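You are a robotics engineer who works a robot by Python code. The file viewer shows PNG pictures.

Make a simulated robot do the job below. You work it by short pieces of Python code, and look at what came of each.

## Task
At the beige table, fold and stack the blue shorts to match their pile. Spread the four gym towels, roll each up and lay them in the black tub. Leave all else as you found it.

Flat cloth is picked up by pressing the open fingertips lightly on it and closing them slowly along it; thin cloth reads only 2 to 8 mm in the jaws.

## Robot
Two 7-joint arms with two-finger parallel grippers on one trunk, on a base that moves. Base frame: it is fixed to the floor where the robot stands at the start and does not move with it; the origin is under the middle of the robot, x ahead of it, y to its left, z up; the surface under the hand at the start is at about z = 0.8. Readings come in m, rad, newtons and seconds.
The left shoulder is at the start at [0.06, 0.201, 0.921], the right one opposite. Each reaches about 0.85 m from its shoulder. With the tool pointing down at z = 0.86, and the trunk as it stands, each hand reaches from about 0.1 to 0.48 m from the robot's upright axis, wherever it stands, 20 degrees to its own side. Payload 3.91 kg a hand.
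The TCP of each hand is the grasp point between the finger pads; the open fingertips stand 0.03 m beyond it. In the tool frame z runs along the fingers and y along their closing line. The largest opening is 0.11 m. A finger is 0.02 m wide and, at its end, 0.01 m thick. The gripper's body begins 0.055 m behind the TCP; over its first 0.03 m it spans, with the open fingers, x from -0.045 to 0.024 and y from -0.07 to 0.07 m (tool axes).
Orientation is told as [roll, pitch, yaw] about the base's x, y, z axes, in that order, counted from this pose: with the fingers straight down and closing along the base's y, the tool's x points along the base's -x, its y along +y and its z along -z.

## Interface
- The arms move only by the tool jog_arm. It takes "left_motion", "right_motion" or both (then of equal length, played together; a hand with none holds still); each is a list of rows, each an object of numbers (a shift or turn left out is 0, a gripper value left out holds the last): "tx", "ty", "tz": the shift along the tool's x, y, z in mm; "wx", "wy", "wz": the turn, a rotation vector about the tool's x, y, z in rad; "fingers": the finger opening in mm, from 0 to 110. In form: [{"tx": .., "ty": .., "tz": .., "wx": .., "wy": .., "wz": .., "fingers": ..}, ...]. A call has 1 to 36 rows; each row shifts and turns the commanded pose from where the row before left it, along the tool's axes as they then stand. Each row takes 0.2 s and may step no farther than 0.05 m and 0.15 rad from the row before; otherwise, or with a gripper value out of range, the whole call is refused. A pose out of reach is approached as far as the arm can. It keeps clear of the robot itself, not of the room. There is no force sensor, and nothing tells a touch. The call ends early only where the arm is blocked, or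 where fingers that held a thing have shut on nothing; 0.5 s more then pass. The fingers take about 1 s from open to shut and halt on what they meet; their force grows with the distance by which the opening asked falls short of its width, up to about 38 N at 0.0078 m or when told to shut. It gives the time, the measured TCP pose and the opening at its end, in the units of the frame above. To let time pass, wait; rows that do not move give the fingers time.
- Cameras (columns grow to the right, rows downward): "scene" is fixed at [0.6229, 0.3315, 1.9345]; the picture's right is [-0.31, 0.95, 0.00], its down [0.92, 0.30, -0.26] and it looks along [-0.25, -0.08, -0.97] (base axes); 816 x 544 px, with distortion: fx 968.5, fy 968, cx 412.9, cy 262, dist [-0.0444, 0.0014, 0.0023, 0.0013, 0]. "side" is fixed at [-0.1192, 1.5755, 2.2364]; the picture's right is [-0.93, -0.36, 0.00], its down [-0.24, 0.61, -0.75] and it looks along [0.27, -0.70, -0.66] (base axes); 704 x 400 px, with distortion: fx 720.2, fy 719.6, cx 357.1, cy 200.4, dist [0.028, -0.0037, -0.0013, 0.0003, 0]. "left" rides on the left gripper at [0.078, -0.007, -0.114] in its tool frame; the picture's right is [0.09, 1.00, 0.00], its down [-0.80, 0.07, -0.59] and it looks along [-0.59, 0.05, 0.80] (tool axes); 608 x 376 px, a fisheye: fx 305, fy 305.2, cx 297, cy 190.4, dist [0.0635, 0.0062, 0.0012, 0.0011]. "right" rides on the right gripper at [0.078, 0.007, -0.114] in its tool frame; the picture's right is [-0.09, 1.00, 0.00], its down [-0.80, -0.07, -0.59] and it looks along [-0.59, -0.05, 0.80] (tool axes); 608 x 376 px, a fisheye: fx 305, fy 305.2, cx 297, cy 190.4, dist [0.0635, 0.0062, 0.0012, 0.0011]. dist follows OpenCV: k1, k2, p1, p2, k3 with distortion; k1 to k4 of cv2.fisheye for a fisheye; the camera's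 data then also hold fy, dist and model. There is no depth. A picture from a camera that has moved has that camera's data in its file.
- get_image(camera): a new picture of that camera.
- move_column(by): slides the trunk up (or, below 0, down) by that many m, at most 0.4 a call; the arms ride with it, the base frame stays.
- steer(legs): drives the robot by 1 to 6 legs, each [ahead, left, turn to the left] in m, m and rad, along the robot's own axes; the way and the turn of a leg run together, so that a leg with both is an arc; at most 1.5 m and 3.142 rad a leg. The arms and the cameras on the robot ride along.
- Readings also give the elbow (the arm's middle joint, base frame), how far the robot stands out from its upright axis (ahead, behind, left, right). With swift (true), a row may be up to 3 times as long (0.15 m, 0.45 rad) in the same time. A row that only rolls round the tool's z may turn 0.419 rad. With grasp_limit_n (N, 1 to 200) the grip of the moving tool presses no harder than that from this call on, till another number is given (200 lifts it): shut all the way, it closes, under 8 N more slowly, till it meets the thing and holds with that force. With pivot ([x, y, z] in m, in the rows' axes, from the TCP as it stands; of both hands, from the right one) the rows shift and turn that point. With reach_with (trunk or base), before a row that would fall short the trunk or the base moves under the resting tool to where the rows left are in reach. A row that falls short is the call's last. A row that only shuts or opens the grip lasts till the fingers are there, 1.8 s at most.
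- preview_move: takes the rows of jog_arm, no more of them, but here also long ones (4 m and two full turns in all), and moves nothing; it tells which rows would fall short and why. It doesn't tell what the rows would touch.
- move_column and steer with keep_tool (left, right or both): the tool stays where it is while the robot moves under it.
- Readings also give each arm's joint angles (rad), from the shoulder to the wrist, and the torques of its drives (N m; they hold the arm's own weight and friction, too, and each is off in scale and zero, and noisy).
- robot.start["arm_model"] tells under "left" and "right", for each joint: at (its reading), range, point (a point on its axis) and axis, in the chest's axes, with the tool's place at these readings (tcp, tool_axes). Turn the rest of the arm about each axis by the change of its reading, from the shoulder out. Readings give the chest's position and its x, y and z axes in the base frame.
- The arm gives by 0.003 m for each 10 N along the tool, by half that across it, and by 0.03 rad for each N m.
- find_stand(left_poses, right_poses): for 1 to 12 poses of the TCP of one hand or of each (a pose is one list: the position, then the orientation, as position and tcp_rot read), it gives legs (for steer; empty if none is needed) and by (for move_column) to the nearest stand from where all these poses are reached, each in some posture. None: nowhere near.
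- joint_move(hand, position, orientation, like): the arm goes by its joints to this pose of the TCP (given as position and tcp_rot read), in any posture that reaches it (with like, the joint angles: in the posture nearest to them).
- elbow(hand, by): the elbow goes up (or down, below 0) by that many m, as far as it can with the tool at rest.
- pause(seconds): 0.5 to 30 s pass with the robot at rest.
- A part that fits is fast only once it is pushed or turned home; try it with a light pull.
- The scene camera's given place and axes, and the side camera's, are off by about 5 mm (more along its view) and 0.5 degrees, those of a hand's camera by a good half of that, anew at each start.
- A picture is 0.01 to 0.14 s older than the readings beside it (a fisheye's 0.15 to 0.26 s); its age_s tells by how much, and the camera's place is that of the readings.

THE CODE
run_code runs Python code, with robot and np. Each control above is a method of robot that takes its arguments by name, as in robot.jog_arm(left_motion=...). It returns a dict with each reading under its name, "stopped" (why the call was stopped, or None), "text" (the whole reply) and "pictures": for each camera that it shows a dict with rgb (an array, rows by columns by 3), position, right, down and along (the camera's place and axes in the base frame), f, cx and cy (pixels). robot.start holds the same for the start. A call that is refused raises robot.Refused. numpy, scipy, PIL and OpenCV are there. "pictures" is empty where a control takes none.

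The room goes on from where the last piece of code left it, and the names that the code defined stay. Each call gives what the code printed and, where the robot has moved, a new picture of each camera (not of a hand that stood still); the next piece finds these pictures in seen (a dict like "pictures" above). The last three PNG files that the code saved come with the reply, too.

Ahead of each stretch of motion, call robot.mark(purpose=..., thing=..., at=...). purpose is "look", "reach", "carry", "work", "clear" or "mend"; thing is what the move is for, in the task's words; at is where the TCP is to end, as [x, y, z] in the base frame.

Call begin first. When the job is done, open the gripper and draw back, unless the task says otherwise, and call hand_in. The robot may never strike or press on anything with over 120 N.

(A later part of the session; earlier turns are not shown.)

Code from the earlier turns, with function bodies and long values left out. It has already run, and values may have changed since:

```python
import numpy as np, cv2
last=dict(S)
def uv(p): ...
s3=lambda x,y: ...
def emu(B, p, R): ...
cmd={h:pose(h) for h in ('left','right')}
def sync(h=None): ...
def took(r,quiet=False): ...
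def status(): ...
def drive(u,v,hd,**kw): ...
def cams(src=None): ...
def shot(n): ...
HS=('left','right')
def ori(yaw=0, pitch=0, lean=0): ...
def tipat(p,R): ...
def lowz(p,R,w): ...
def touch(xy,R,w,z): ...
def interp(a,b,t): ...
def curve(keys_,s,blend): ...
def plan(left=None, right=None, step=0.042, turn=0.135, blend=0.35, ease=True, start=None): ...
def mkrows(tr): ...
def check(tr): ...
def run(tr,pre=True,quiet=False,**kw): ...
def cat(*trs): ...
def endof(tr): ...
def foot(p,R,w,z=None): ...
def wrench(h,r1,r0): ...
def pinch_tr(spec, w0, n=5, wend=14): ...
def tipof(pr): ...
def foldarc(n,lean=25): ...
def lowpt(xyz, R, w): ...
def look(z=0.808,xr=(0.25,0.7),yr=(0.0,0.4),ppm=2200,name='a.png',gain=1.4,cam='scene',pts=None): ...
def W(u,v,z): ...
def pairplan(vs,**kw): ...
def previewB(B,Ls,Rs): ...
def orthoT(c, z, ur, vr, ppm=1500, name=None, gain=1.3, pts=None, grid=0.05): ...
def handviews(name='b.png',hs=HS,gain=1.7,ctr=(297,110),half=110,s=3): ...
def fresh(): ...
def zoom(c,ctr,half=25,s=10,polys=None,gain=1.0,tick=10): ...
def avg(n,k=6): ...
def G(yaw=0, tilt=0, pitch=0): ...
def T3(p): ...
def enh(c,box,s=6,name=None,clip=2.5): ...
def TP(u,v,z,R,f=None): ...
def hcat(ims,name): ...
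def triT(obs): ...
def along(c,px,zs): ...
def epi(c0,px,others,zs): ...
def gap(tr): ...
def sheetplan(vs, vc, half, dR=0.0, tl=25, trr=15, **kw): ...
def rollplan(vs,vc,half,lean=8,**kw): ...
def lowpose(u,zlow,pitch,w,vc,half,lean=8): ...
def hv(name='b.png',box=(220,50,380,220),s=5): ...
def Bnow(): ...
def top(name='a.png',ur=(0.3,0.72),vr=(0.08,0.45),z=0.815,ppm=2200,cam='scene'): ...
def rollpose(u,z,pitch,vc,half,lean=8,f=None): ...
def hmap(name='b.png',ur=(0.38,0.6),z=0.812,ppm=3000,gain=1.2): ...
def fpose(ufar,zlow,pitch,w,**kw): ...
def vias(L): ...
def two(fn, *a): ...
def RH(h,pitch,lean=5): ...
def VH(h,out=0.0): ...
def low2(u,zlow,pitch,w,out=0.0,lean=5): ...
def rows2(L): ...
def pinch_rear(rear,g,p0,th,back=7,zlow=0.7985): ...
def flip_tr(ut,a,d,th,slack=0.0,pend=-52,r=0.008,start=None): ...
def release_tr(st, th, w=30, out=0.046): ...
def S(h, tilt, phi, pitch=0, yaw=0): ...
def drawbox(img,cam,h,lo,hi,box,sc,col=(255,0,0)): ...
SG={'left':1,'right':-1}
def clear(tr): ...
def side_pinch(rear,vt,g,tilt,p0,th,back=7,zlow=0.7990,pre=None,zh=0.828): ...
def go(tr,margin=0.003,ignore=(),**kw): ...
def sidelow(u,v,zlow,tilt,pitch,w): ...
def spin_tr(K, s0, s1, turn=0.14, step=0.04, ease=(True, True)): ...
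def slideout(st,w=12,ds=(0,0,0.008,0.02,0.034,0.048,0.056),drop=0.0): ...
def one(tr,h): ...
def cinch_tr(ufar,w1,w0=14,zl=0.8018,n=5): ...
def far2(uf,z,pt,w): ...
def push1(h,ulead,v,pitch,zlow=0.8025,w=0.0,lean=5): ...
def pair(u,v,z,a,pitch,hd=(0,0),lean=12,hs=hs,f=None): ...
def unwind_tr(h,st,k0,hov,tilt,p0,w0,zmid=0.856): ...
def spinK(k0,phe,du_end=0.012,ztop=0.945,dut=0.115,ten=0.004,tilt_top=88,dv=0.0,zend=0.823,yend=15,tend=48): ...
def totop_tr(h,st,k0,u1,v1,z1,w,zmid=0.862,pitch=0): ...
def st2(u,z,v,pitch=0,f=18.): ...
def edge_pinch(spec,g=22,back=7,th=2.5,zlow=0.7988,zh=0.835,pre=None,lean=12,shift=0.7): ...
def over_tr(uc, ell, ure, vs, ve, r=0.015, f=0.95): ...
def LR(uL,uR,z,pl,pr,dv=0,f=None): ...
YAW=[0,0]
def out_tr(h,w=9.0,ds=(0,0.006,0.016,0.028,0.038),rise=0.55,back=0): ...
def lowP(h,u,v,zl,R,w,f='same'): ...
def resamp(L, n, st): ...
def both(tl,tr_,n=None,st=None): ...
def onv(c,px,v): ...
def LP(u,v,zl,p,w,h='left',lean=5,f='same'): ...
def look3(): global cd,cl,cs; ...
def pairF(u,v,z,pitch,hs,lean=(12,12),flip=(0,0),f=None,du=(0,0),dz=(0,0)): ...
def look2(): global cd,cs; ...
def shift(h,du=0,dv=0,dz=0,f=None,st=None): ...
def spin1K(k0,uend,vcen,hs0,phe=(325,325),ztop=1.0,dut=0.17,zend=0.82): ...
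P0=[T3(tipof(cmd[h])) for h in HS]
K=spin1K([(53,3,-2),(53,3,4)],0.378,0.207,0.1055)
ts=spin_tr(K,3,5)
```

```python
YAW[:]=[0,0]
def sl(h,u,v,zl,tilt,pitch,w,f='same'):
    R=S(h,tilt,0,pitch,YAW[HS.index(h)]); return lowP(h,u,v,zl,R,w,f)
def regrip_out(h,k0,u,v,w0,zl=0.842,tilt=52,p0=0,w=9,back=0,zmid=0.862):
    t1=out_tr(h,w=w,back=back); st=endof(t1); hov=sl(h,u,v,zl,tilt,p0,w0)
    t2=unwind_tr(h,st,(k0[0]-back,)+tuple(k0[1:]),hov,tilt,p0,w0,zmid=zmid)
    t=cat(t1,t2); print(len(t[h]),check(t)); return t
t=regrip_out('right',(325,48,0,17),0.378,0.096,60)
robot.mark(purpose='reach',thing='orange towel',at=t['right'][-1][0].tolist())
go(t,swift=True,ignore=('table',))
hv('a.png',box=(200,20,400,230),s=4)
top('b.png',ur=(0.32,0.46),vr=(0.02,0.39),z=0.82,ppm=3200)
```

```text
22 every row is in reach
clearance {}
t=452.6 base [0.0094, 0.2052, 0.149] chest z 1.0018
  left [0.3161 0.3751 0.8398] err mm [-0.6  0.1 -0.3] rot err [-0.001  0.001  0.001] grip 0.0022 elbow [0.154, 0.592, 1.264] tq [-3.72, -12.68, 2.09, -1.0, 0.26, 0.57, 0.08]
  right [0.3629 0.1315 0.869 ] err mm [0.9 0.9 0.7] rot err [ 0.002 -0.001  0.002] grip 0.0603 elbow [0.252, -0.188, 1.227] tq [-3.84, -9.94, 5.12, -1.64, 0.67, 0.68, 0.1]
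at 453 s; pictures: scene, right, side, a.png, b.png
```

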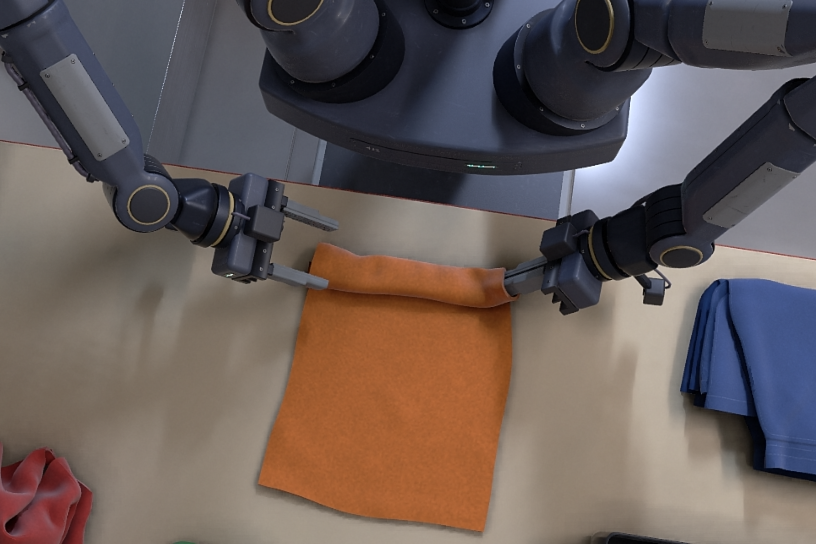

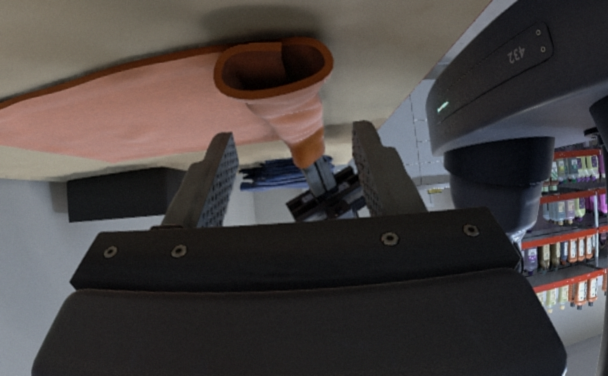

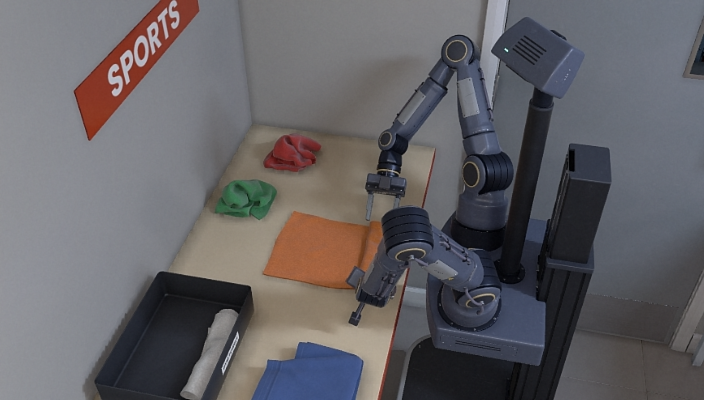

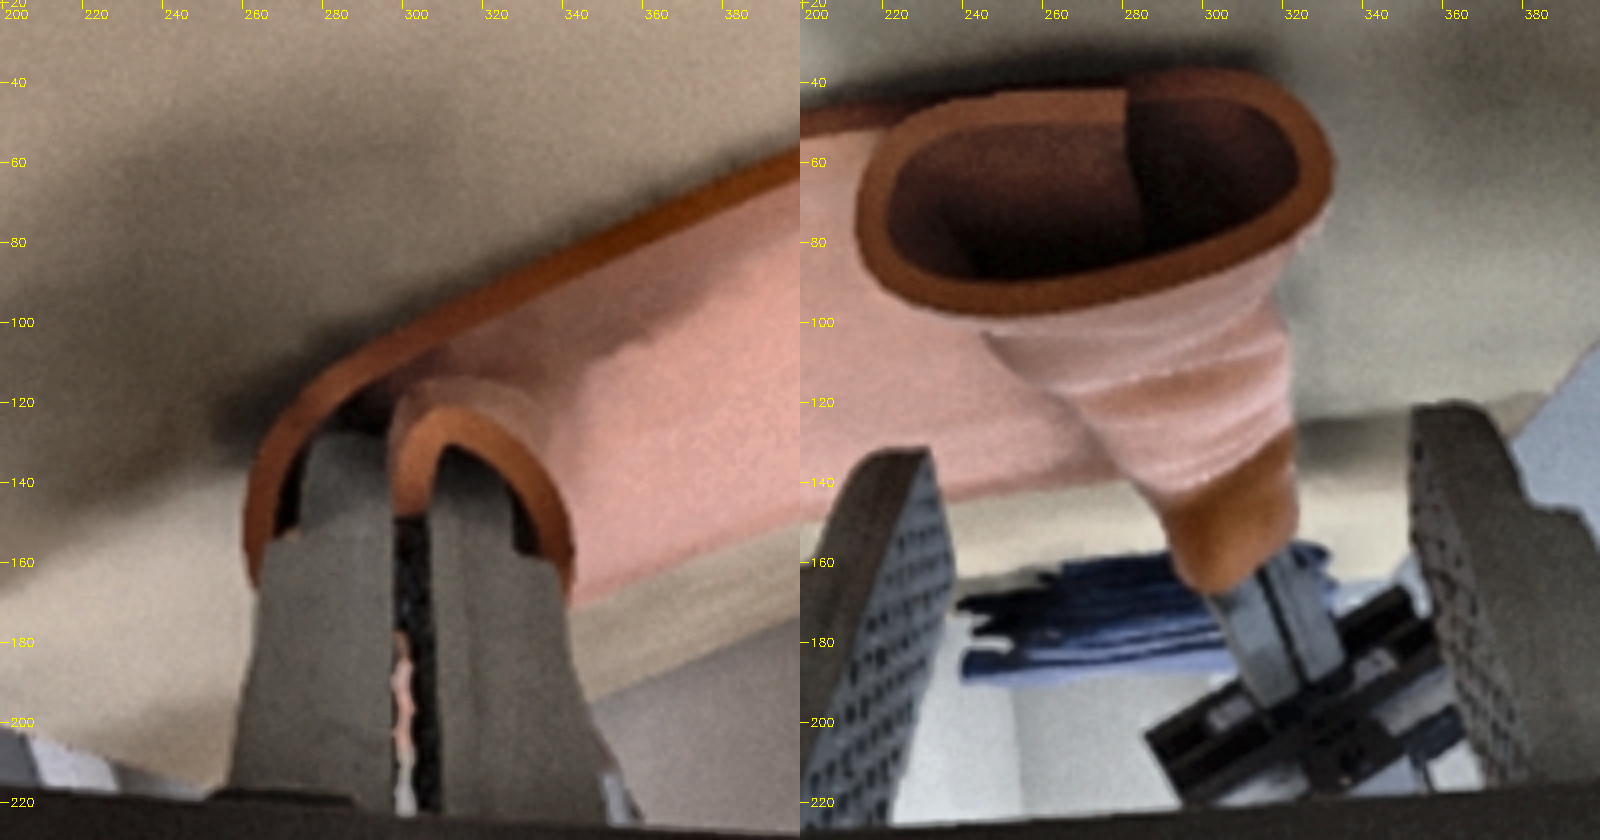

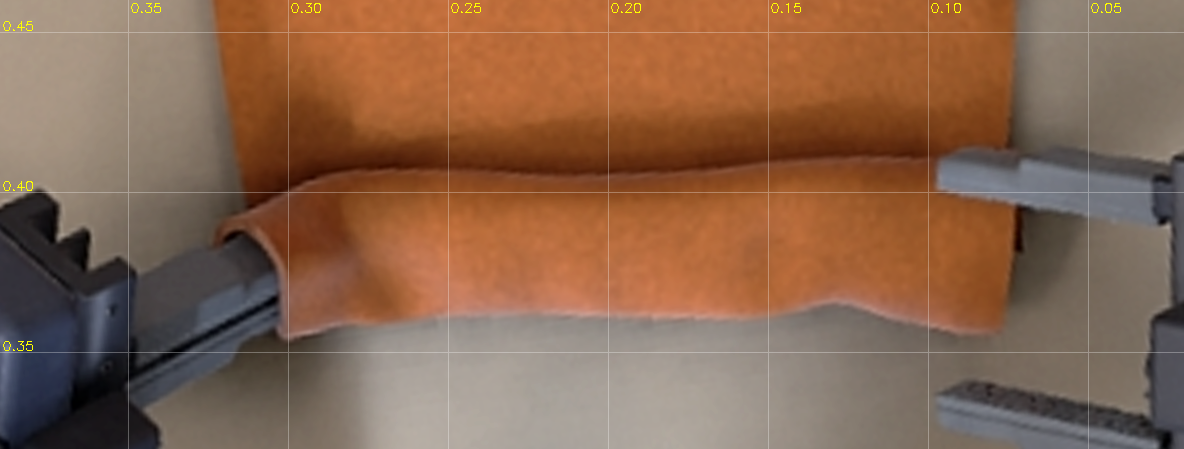

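```python
def gorun(t,**kw):
    try: go(t,**kw); return True
    except RuntimeError as e:
        if 'stopped' in str(e) and 'held thing left' in (last.get('stopped') or ''): return False
        raise
def whole(h,rear,front,v,uend,tilt=52,zl=0.8075,m=(3,5),pitch=0,zh=0.83):
    a=rear-m[0]/1000; b=front+m[1]/1000; w=(b-a)*1000; c=(a+b)/2
    t1=plan(**{h:[sl(h,c,v,zh,tilt,pitch,w),sl(h,c,v,zl,tilt,pitch,w)]},step=0.02)
    rows=[sl(h,c+(uend-c)*k,v,zl,tilt,pitch,8 if k==1 else w,f) for k,f in ((0.25,w*0.6),(0.55,w*0.3),(0.85,0.),(1,0.),(1,0.))]
    return t1,{h:rows}
t1,t2=whole('right',0.356,0.411,0.101,0.371)
robot.mark(purpose='reach',thing='orange towel',at=t2['right'][-1][0].tolist())
go(t1,ignore=('table',),quiet=True); c1=shot('right')
ok=gorun(t2,ignore=('table',)); print(ok)
hcat([enh(c1,(200,40,400,230),4,clip=1.5),enh(shot('right'),(200,40,400,230),4,clip=1.5)],'a.png')
top('b.png',ur=(0.32,0.46),vr=(0.02,0.39),z=0.82,ppm=3200)
```

```text
clearance {('right', 'table'): (0.028, 2)}
clearance {('right', 'table'): (0.028, 0)}
t=456.1 base [0.0094, 0.2052, 0.149] chest z 1.0018
  left [0.3161 0.3752 0.8398] err mm [-0.6  0.2 -0.3] rot err [-0.001  0.001  0.001] grip 0.0022 elbow [0.154, 0.592, 1.264] tq [-4.06, -13.22, 2.19, -0.92, 0.2, 0.66, 0.08]
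  right [0.3553 0.1351 0.8341] err mm [1.  0.7 0.3] rot err [0.003 0.003 0.001] grip 0.0081 elbow [0.275, -0.2, 1.196] tq [-2.77, -10.9, 5.75, -0.52, 0.5, 0.58, -0.01]
True
at 456 s; pictures: scene, right, side, a.png, b.png
```

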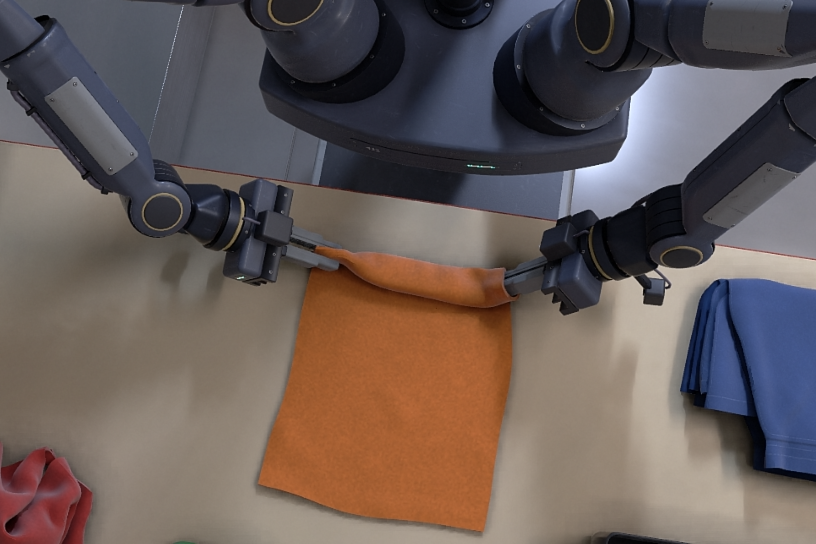

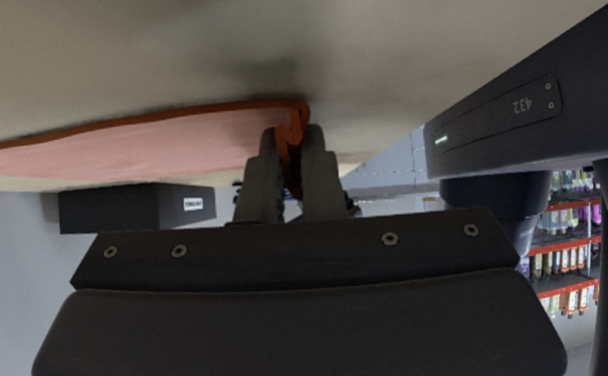

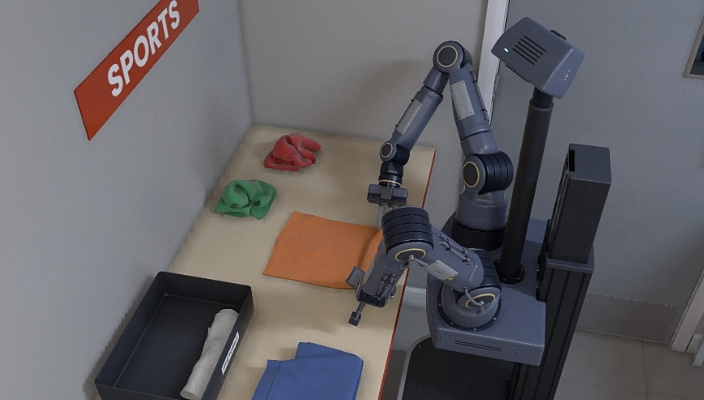

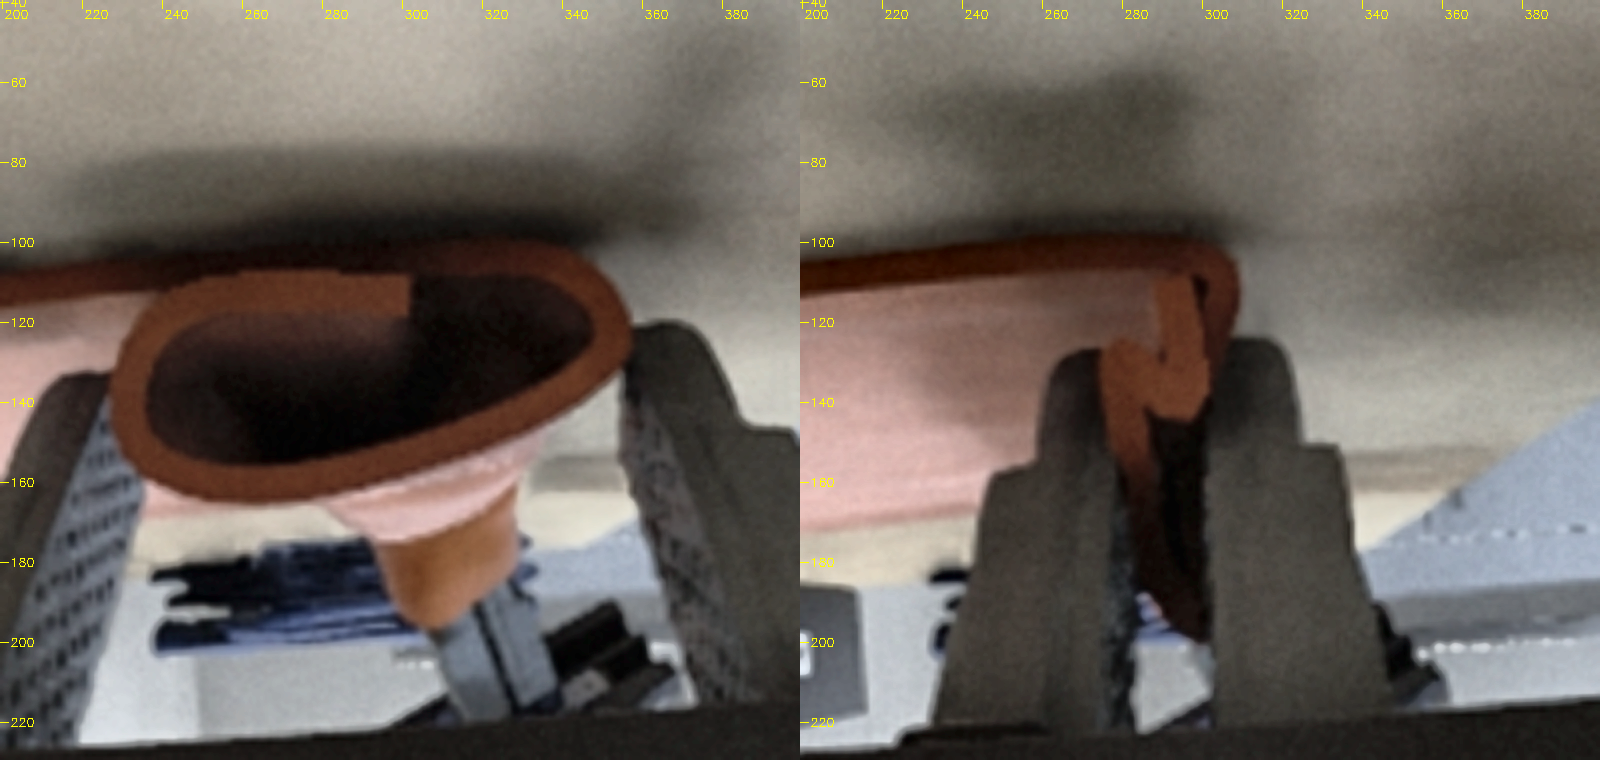

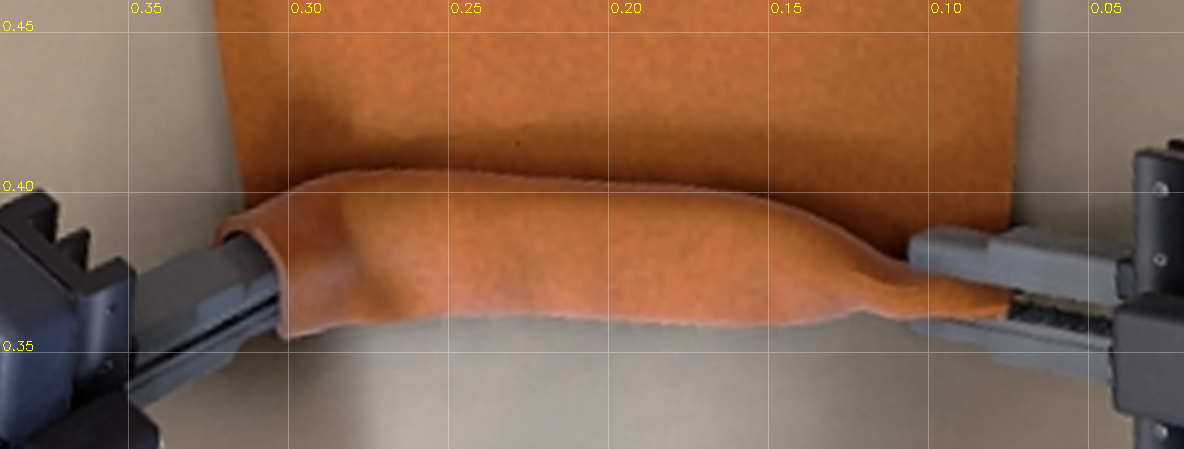

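```python
t=regrip_out('left',(325,48,0,17),0.380,0.292,60)
robot.mark(purpose='reach',thing='orange towel',at=t['left'][-1][0].tolist())
go(t,swift=True,ignore=('table',))
hv('a.png',box=(200,20,400,230),s=4)
top('b.png',ur=(0.32,0.46),vr=(0.02,0.39),z=0.82,ppm=3200)
```

```text
22 every row is in reach
clearance {('left', 'pileB'): (0.03, 5)}
t=461.3 base [0.0094, 0.2052, 0.149] chest z 1.0021
  left [0.3256 0.3707 0.8676] err mm [-0.3 -0.5 -0.7] rot err [-0.    -0.007  0.   ] grip 0.0598 elbow [0.1, 0.705, 1.159] tq [-3.57, -14.79, 5.14, -0.97, 0.47, 0.02, -0.01]
  right [0.3548 0.1343 0.8345] err mm [ 0.5 -0.1  0.7] rot err [0.003 0.003 0.001] grip 0.0085 elbow [0.274, -0.201, 1.197] tq [-3.0, -10.16, 5.84, -0.54, 0.5, 0.51, 0.05]
at 461 s; pictures: scene, left, side, a.png, b.png
```

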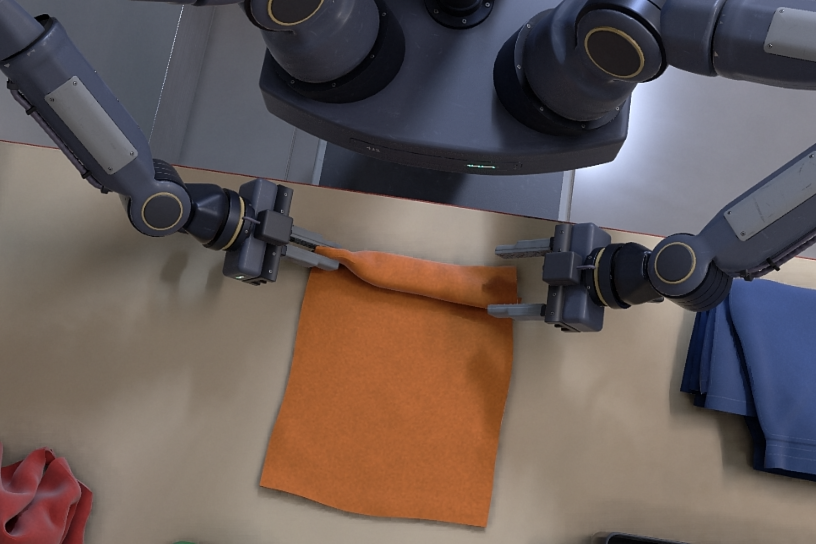

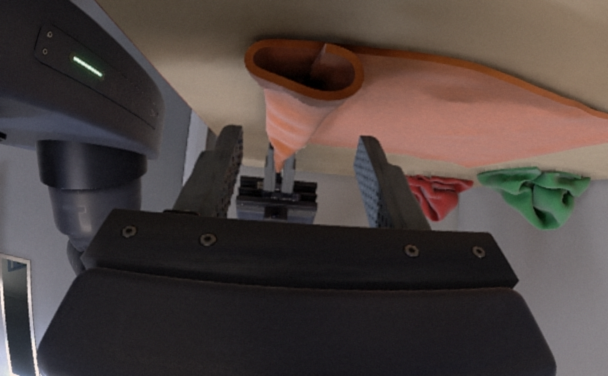

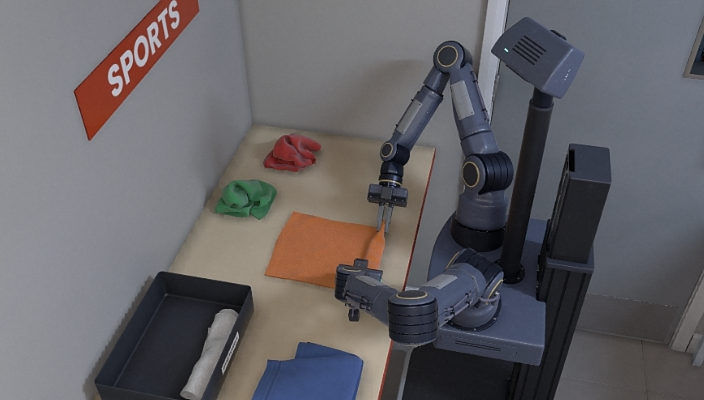

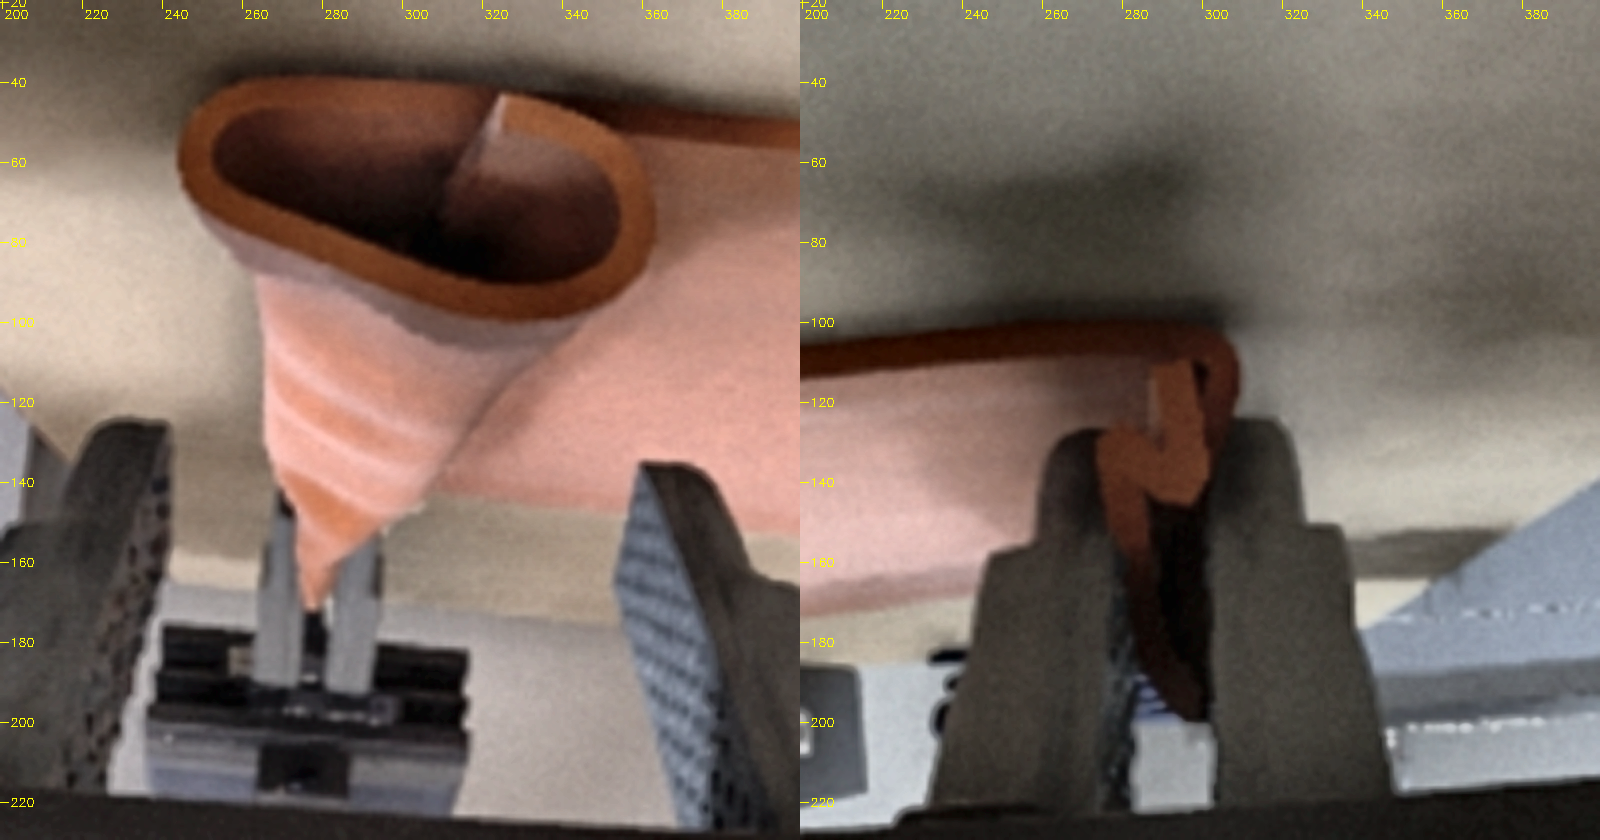

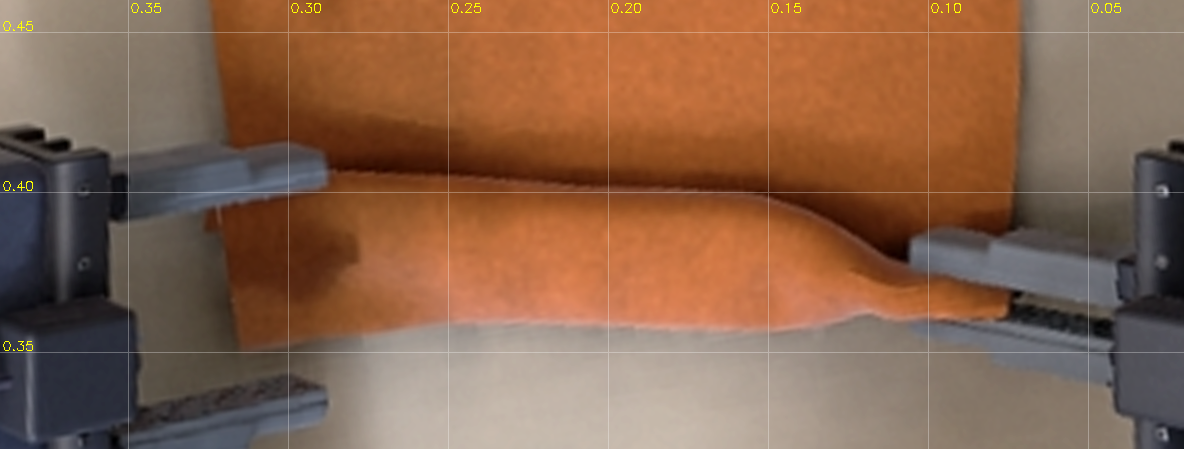

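```python
t1,t2=whole('left',0.351,0.407,0.294,0.381,zl=0.807)
robot.mark(purpose='reach',thing='orange towel',at=t2['left'][-1][0].tolist())
ok=gorun(cat(t1,t2),ignore=('table',)); print(ok)
hv('a.png',box=(200,40,400,230),s=4)
top('b.png',ur=(0.32,0.70),vr=(0.02,0.39),z=0.82,ppm=2400)
```

```text
clearance {('left', 'table'): (0.028, 7)}
t=469.5 base [0.0094, 0.2052, 0.149] chest z 1.0021
  left [0.3258 0.3736 0.8329] err mm [-0.8  0.3 -0.4] rot err [-0.006  0.002 -0.002] grip 0.0063 elbow [0.114, 0.714, 1.133] tq [-3.76, -16.02, 4.28, -0.46, 0.32, 0.05, 0.01]
  right [0.3548 0.1345 0.8344] err mm [0.5 0.1 0.6] rot err [0.003 0.003 0.001] grip 0.0085 elbow [0.274, -0.201, 1.197] tq [-3.25, -10.24, 5.61, -0.67, 0.46, 0.53, 0.04]
True
at 470 s; pictures: scene, left, side, a.png, b.png
```

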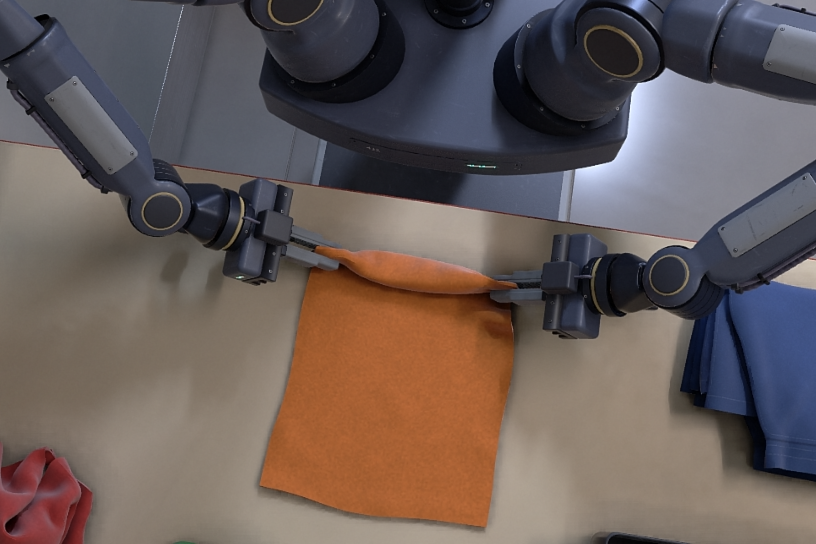

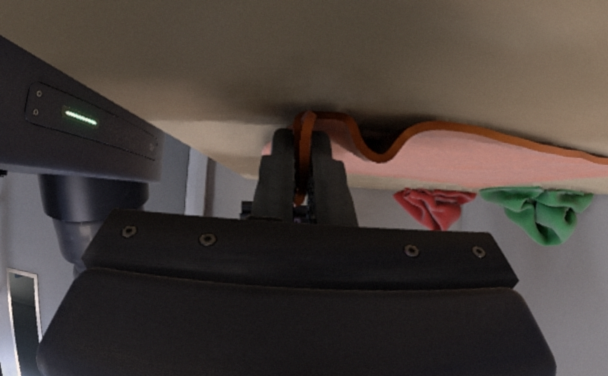

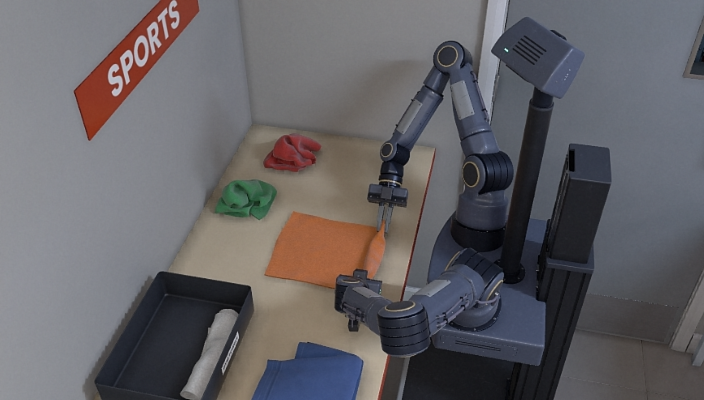

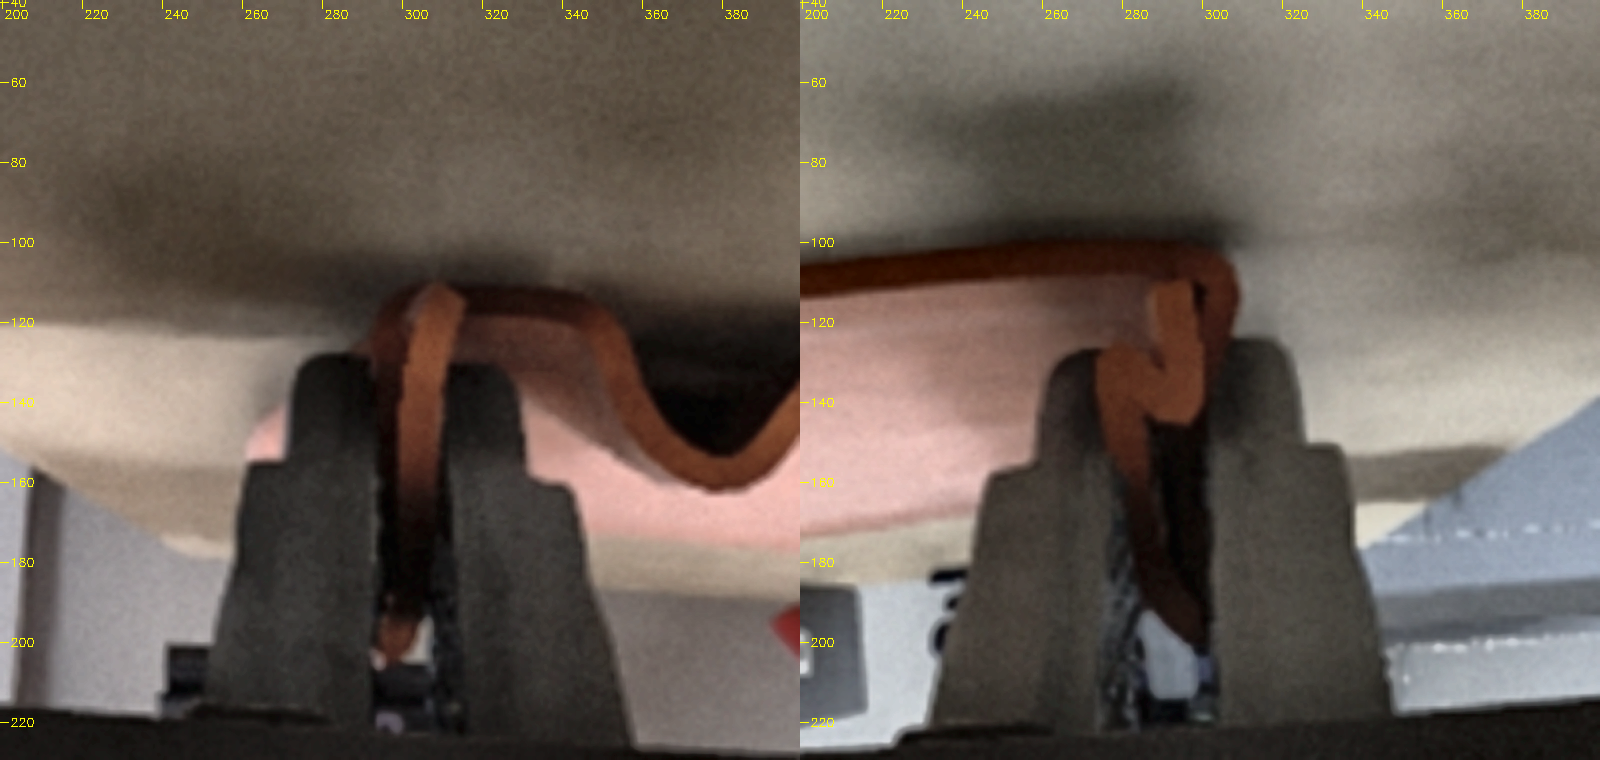

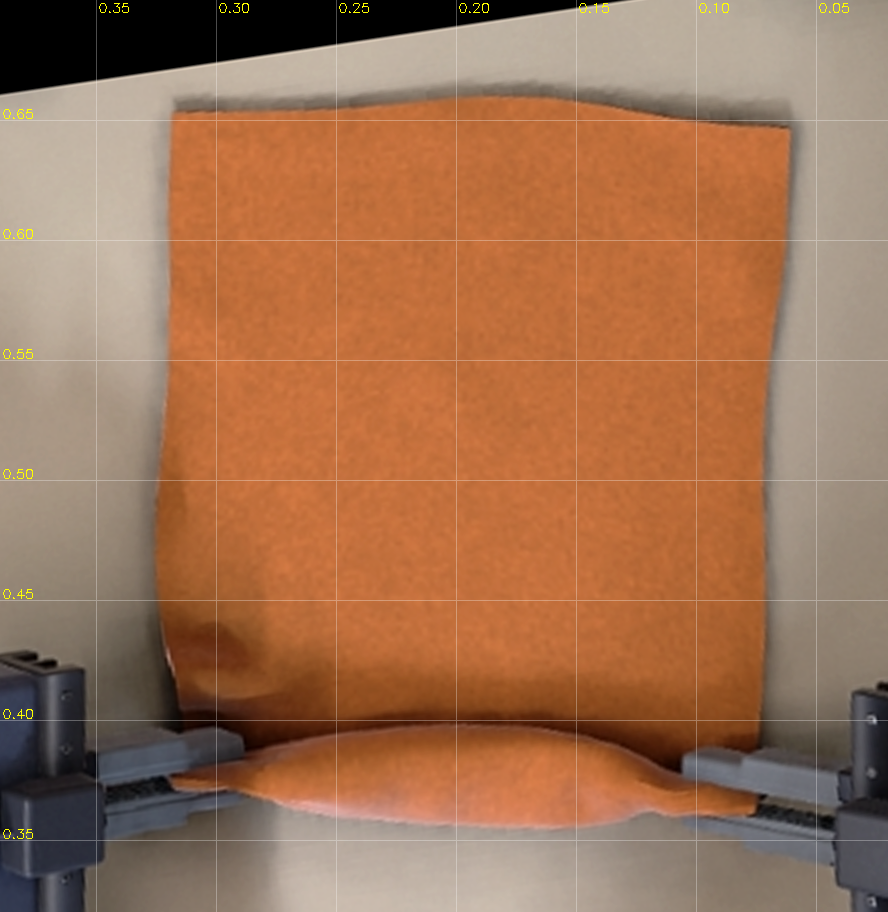

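```python
K=spinK([(52,0,0),(52,0,0)],(335,325),du_end=(0.004,0.016),ztop=0.955,dut=0.12,ten=0.004,tilt_top=92,zend=0.823,yend=16)
ts=spin_tr(K,0,5,turn=0.18); print(len(ts['left']),clear(ts),check(ts))
robot.mark(purpose='work',thing='orange towel',at=ts['left'][-1][0].tolist())
go(ts,ignore=('table',),swift=True)
print(last['left_joint angles'],last['right_joint angles'])
hv('a.png',box=(200,20,400,230),s=4)
top('b.png',ur=(0.32,0.62),vr=(0.02,0.39),z=0.82,ppm=2800)
```

```text
35 {} every row is in reach
clearance {}
t=477.0 base [0.0094, 0.2052, 0.149] chest z 1.002
  left [0.3243 0.3724 0.8426] err mm [-0.1 -1.2 -0.5] rot err [-0.004 -0.004  0.002] grip 0.0062 elbow [0.182, 0.539, 1.281] tq [-3.47, -11.71, -0.24, -1.99, 0.15, 0.15, 0.12]
  right [0.3649 0.1363 0.8437] err mm [0.7 0.9 0.6] rot err [ 0.     0.002 -0.002] grip 0.0069 elbow [0.272, -0.076, 1.279] tq [-2.42, -8.78, 0.64, -1.43, 0.17, -0.02, 0.24]
[0.012, 0.496, -0.312, 2.386, 1.335, 0.675, 2.997] [0.086, 0.483, -0.223, 2.367, 1.272, 0.639, 2.883]
at 477 s; pictures: scene, right, left, side, a.png, b.png
```

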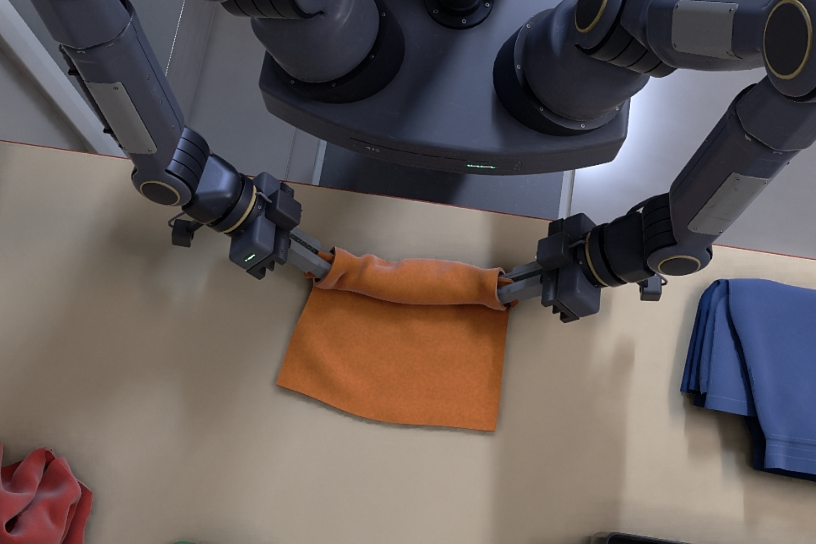

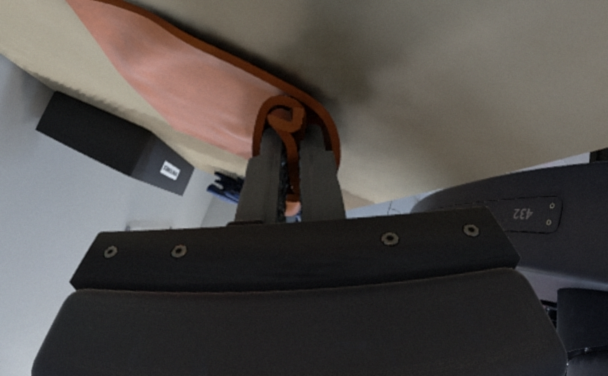

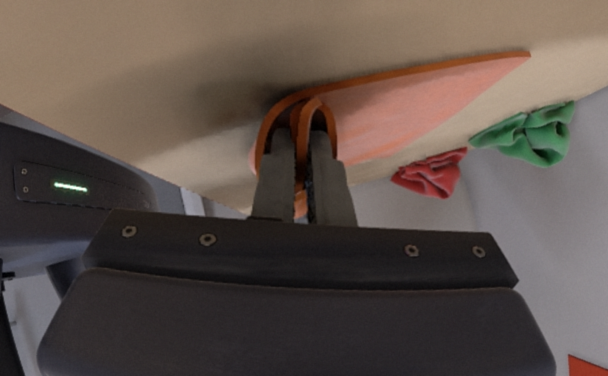

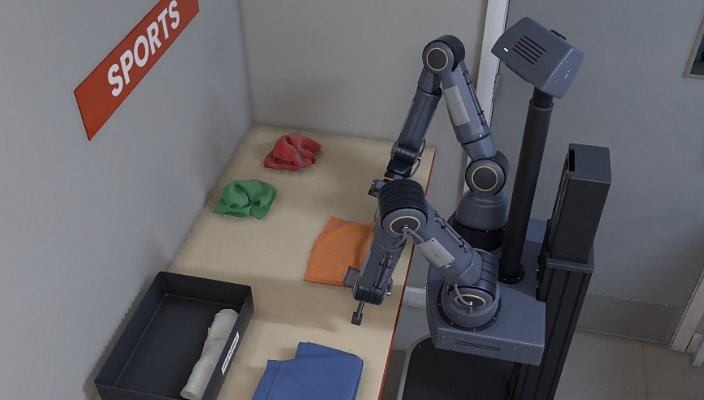

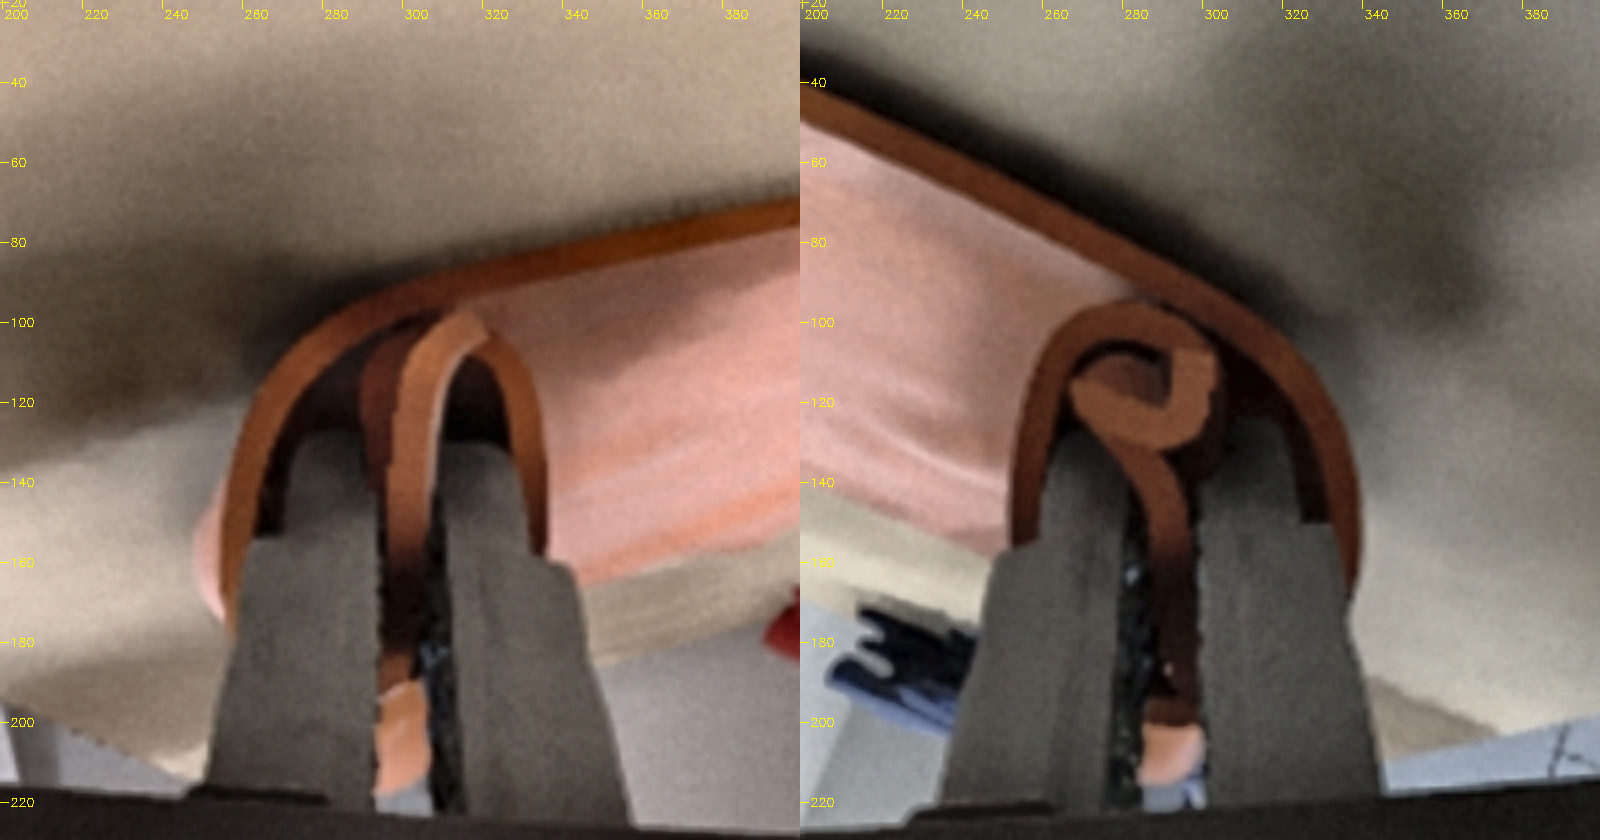

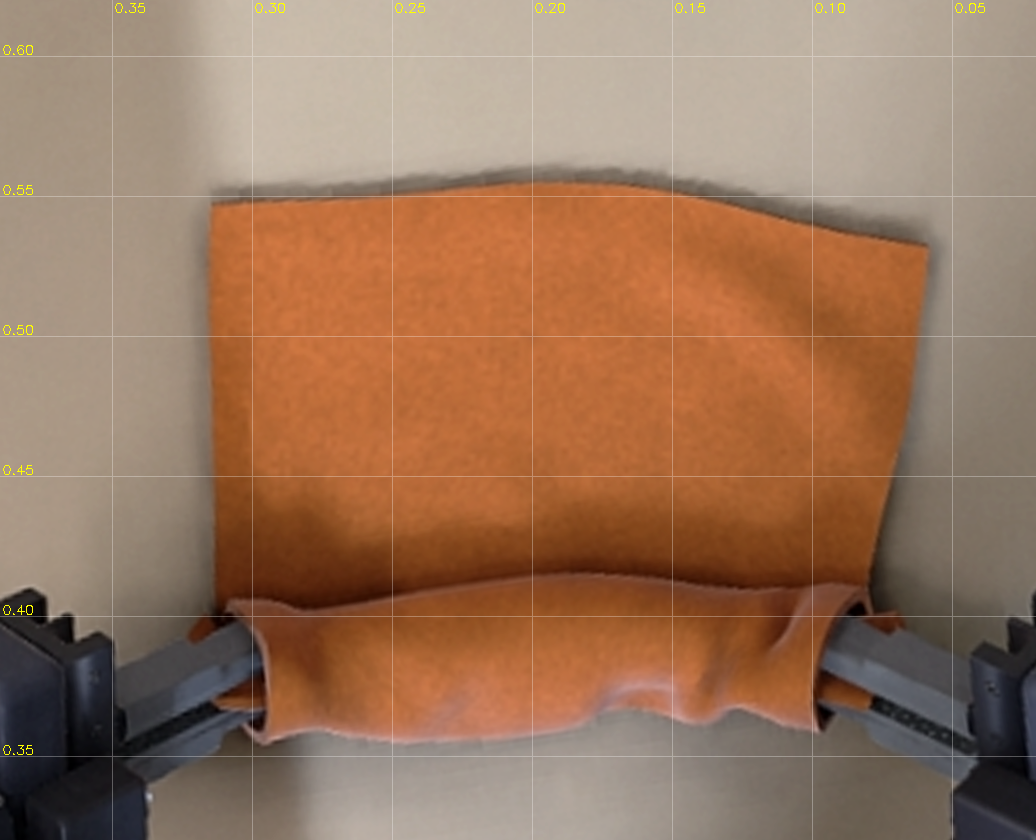

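```python
t=regrip_out('right',(325,48,0,16),0.386,0.102,72,zl=0.85,w=12,zmid=0.87)
robot.mark(purpose='reach',thing='orange towel',at=t['right'][-1][0].tolist())
go(t,swift=True,ignore=('table',))
hv('a.png',box=(200,0,400,210),s=4)
top('b.png',ur=(0.32,0.46),vr=(0.02,0.39),z=0.82,ppm=3200)
```

```text
22 every row is in reach
clearance {}
t=482.5 base [0.0094, 0.2052, 0.149] chest z 1.0019
  left [0.3244 0.3731 0.8427] err mm [-0.  -0.5 -0.4] rot err [ 0.001 -0.006 -0.003] grip 0.0062 elbow [0.181, 0.539, 1.281] tq [-4.04, -11.92, 1.39, -1.28, 0.28, 0.59, 0.11]
  right [0.3698 0.138  0.8767] err mm [0.8 0.2 0.4] rot err [-0.001 -0.002  0.001] grip 0.0715 elbow [0.253, -0.183, 1.231] tq [-2.98, -9.78, 5.27, -1.69, 0.6, 0.43, 0.01]
at 483 s; pictures: scene, right, side, a.png, b.png
```

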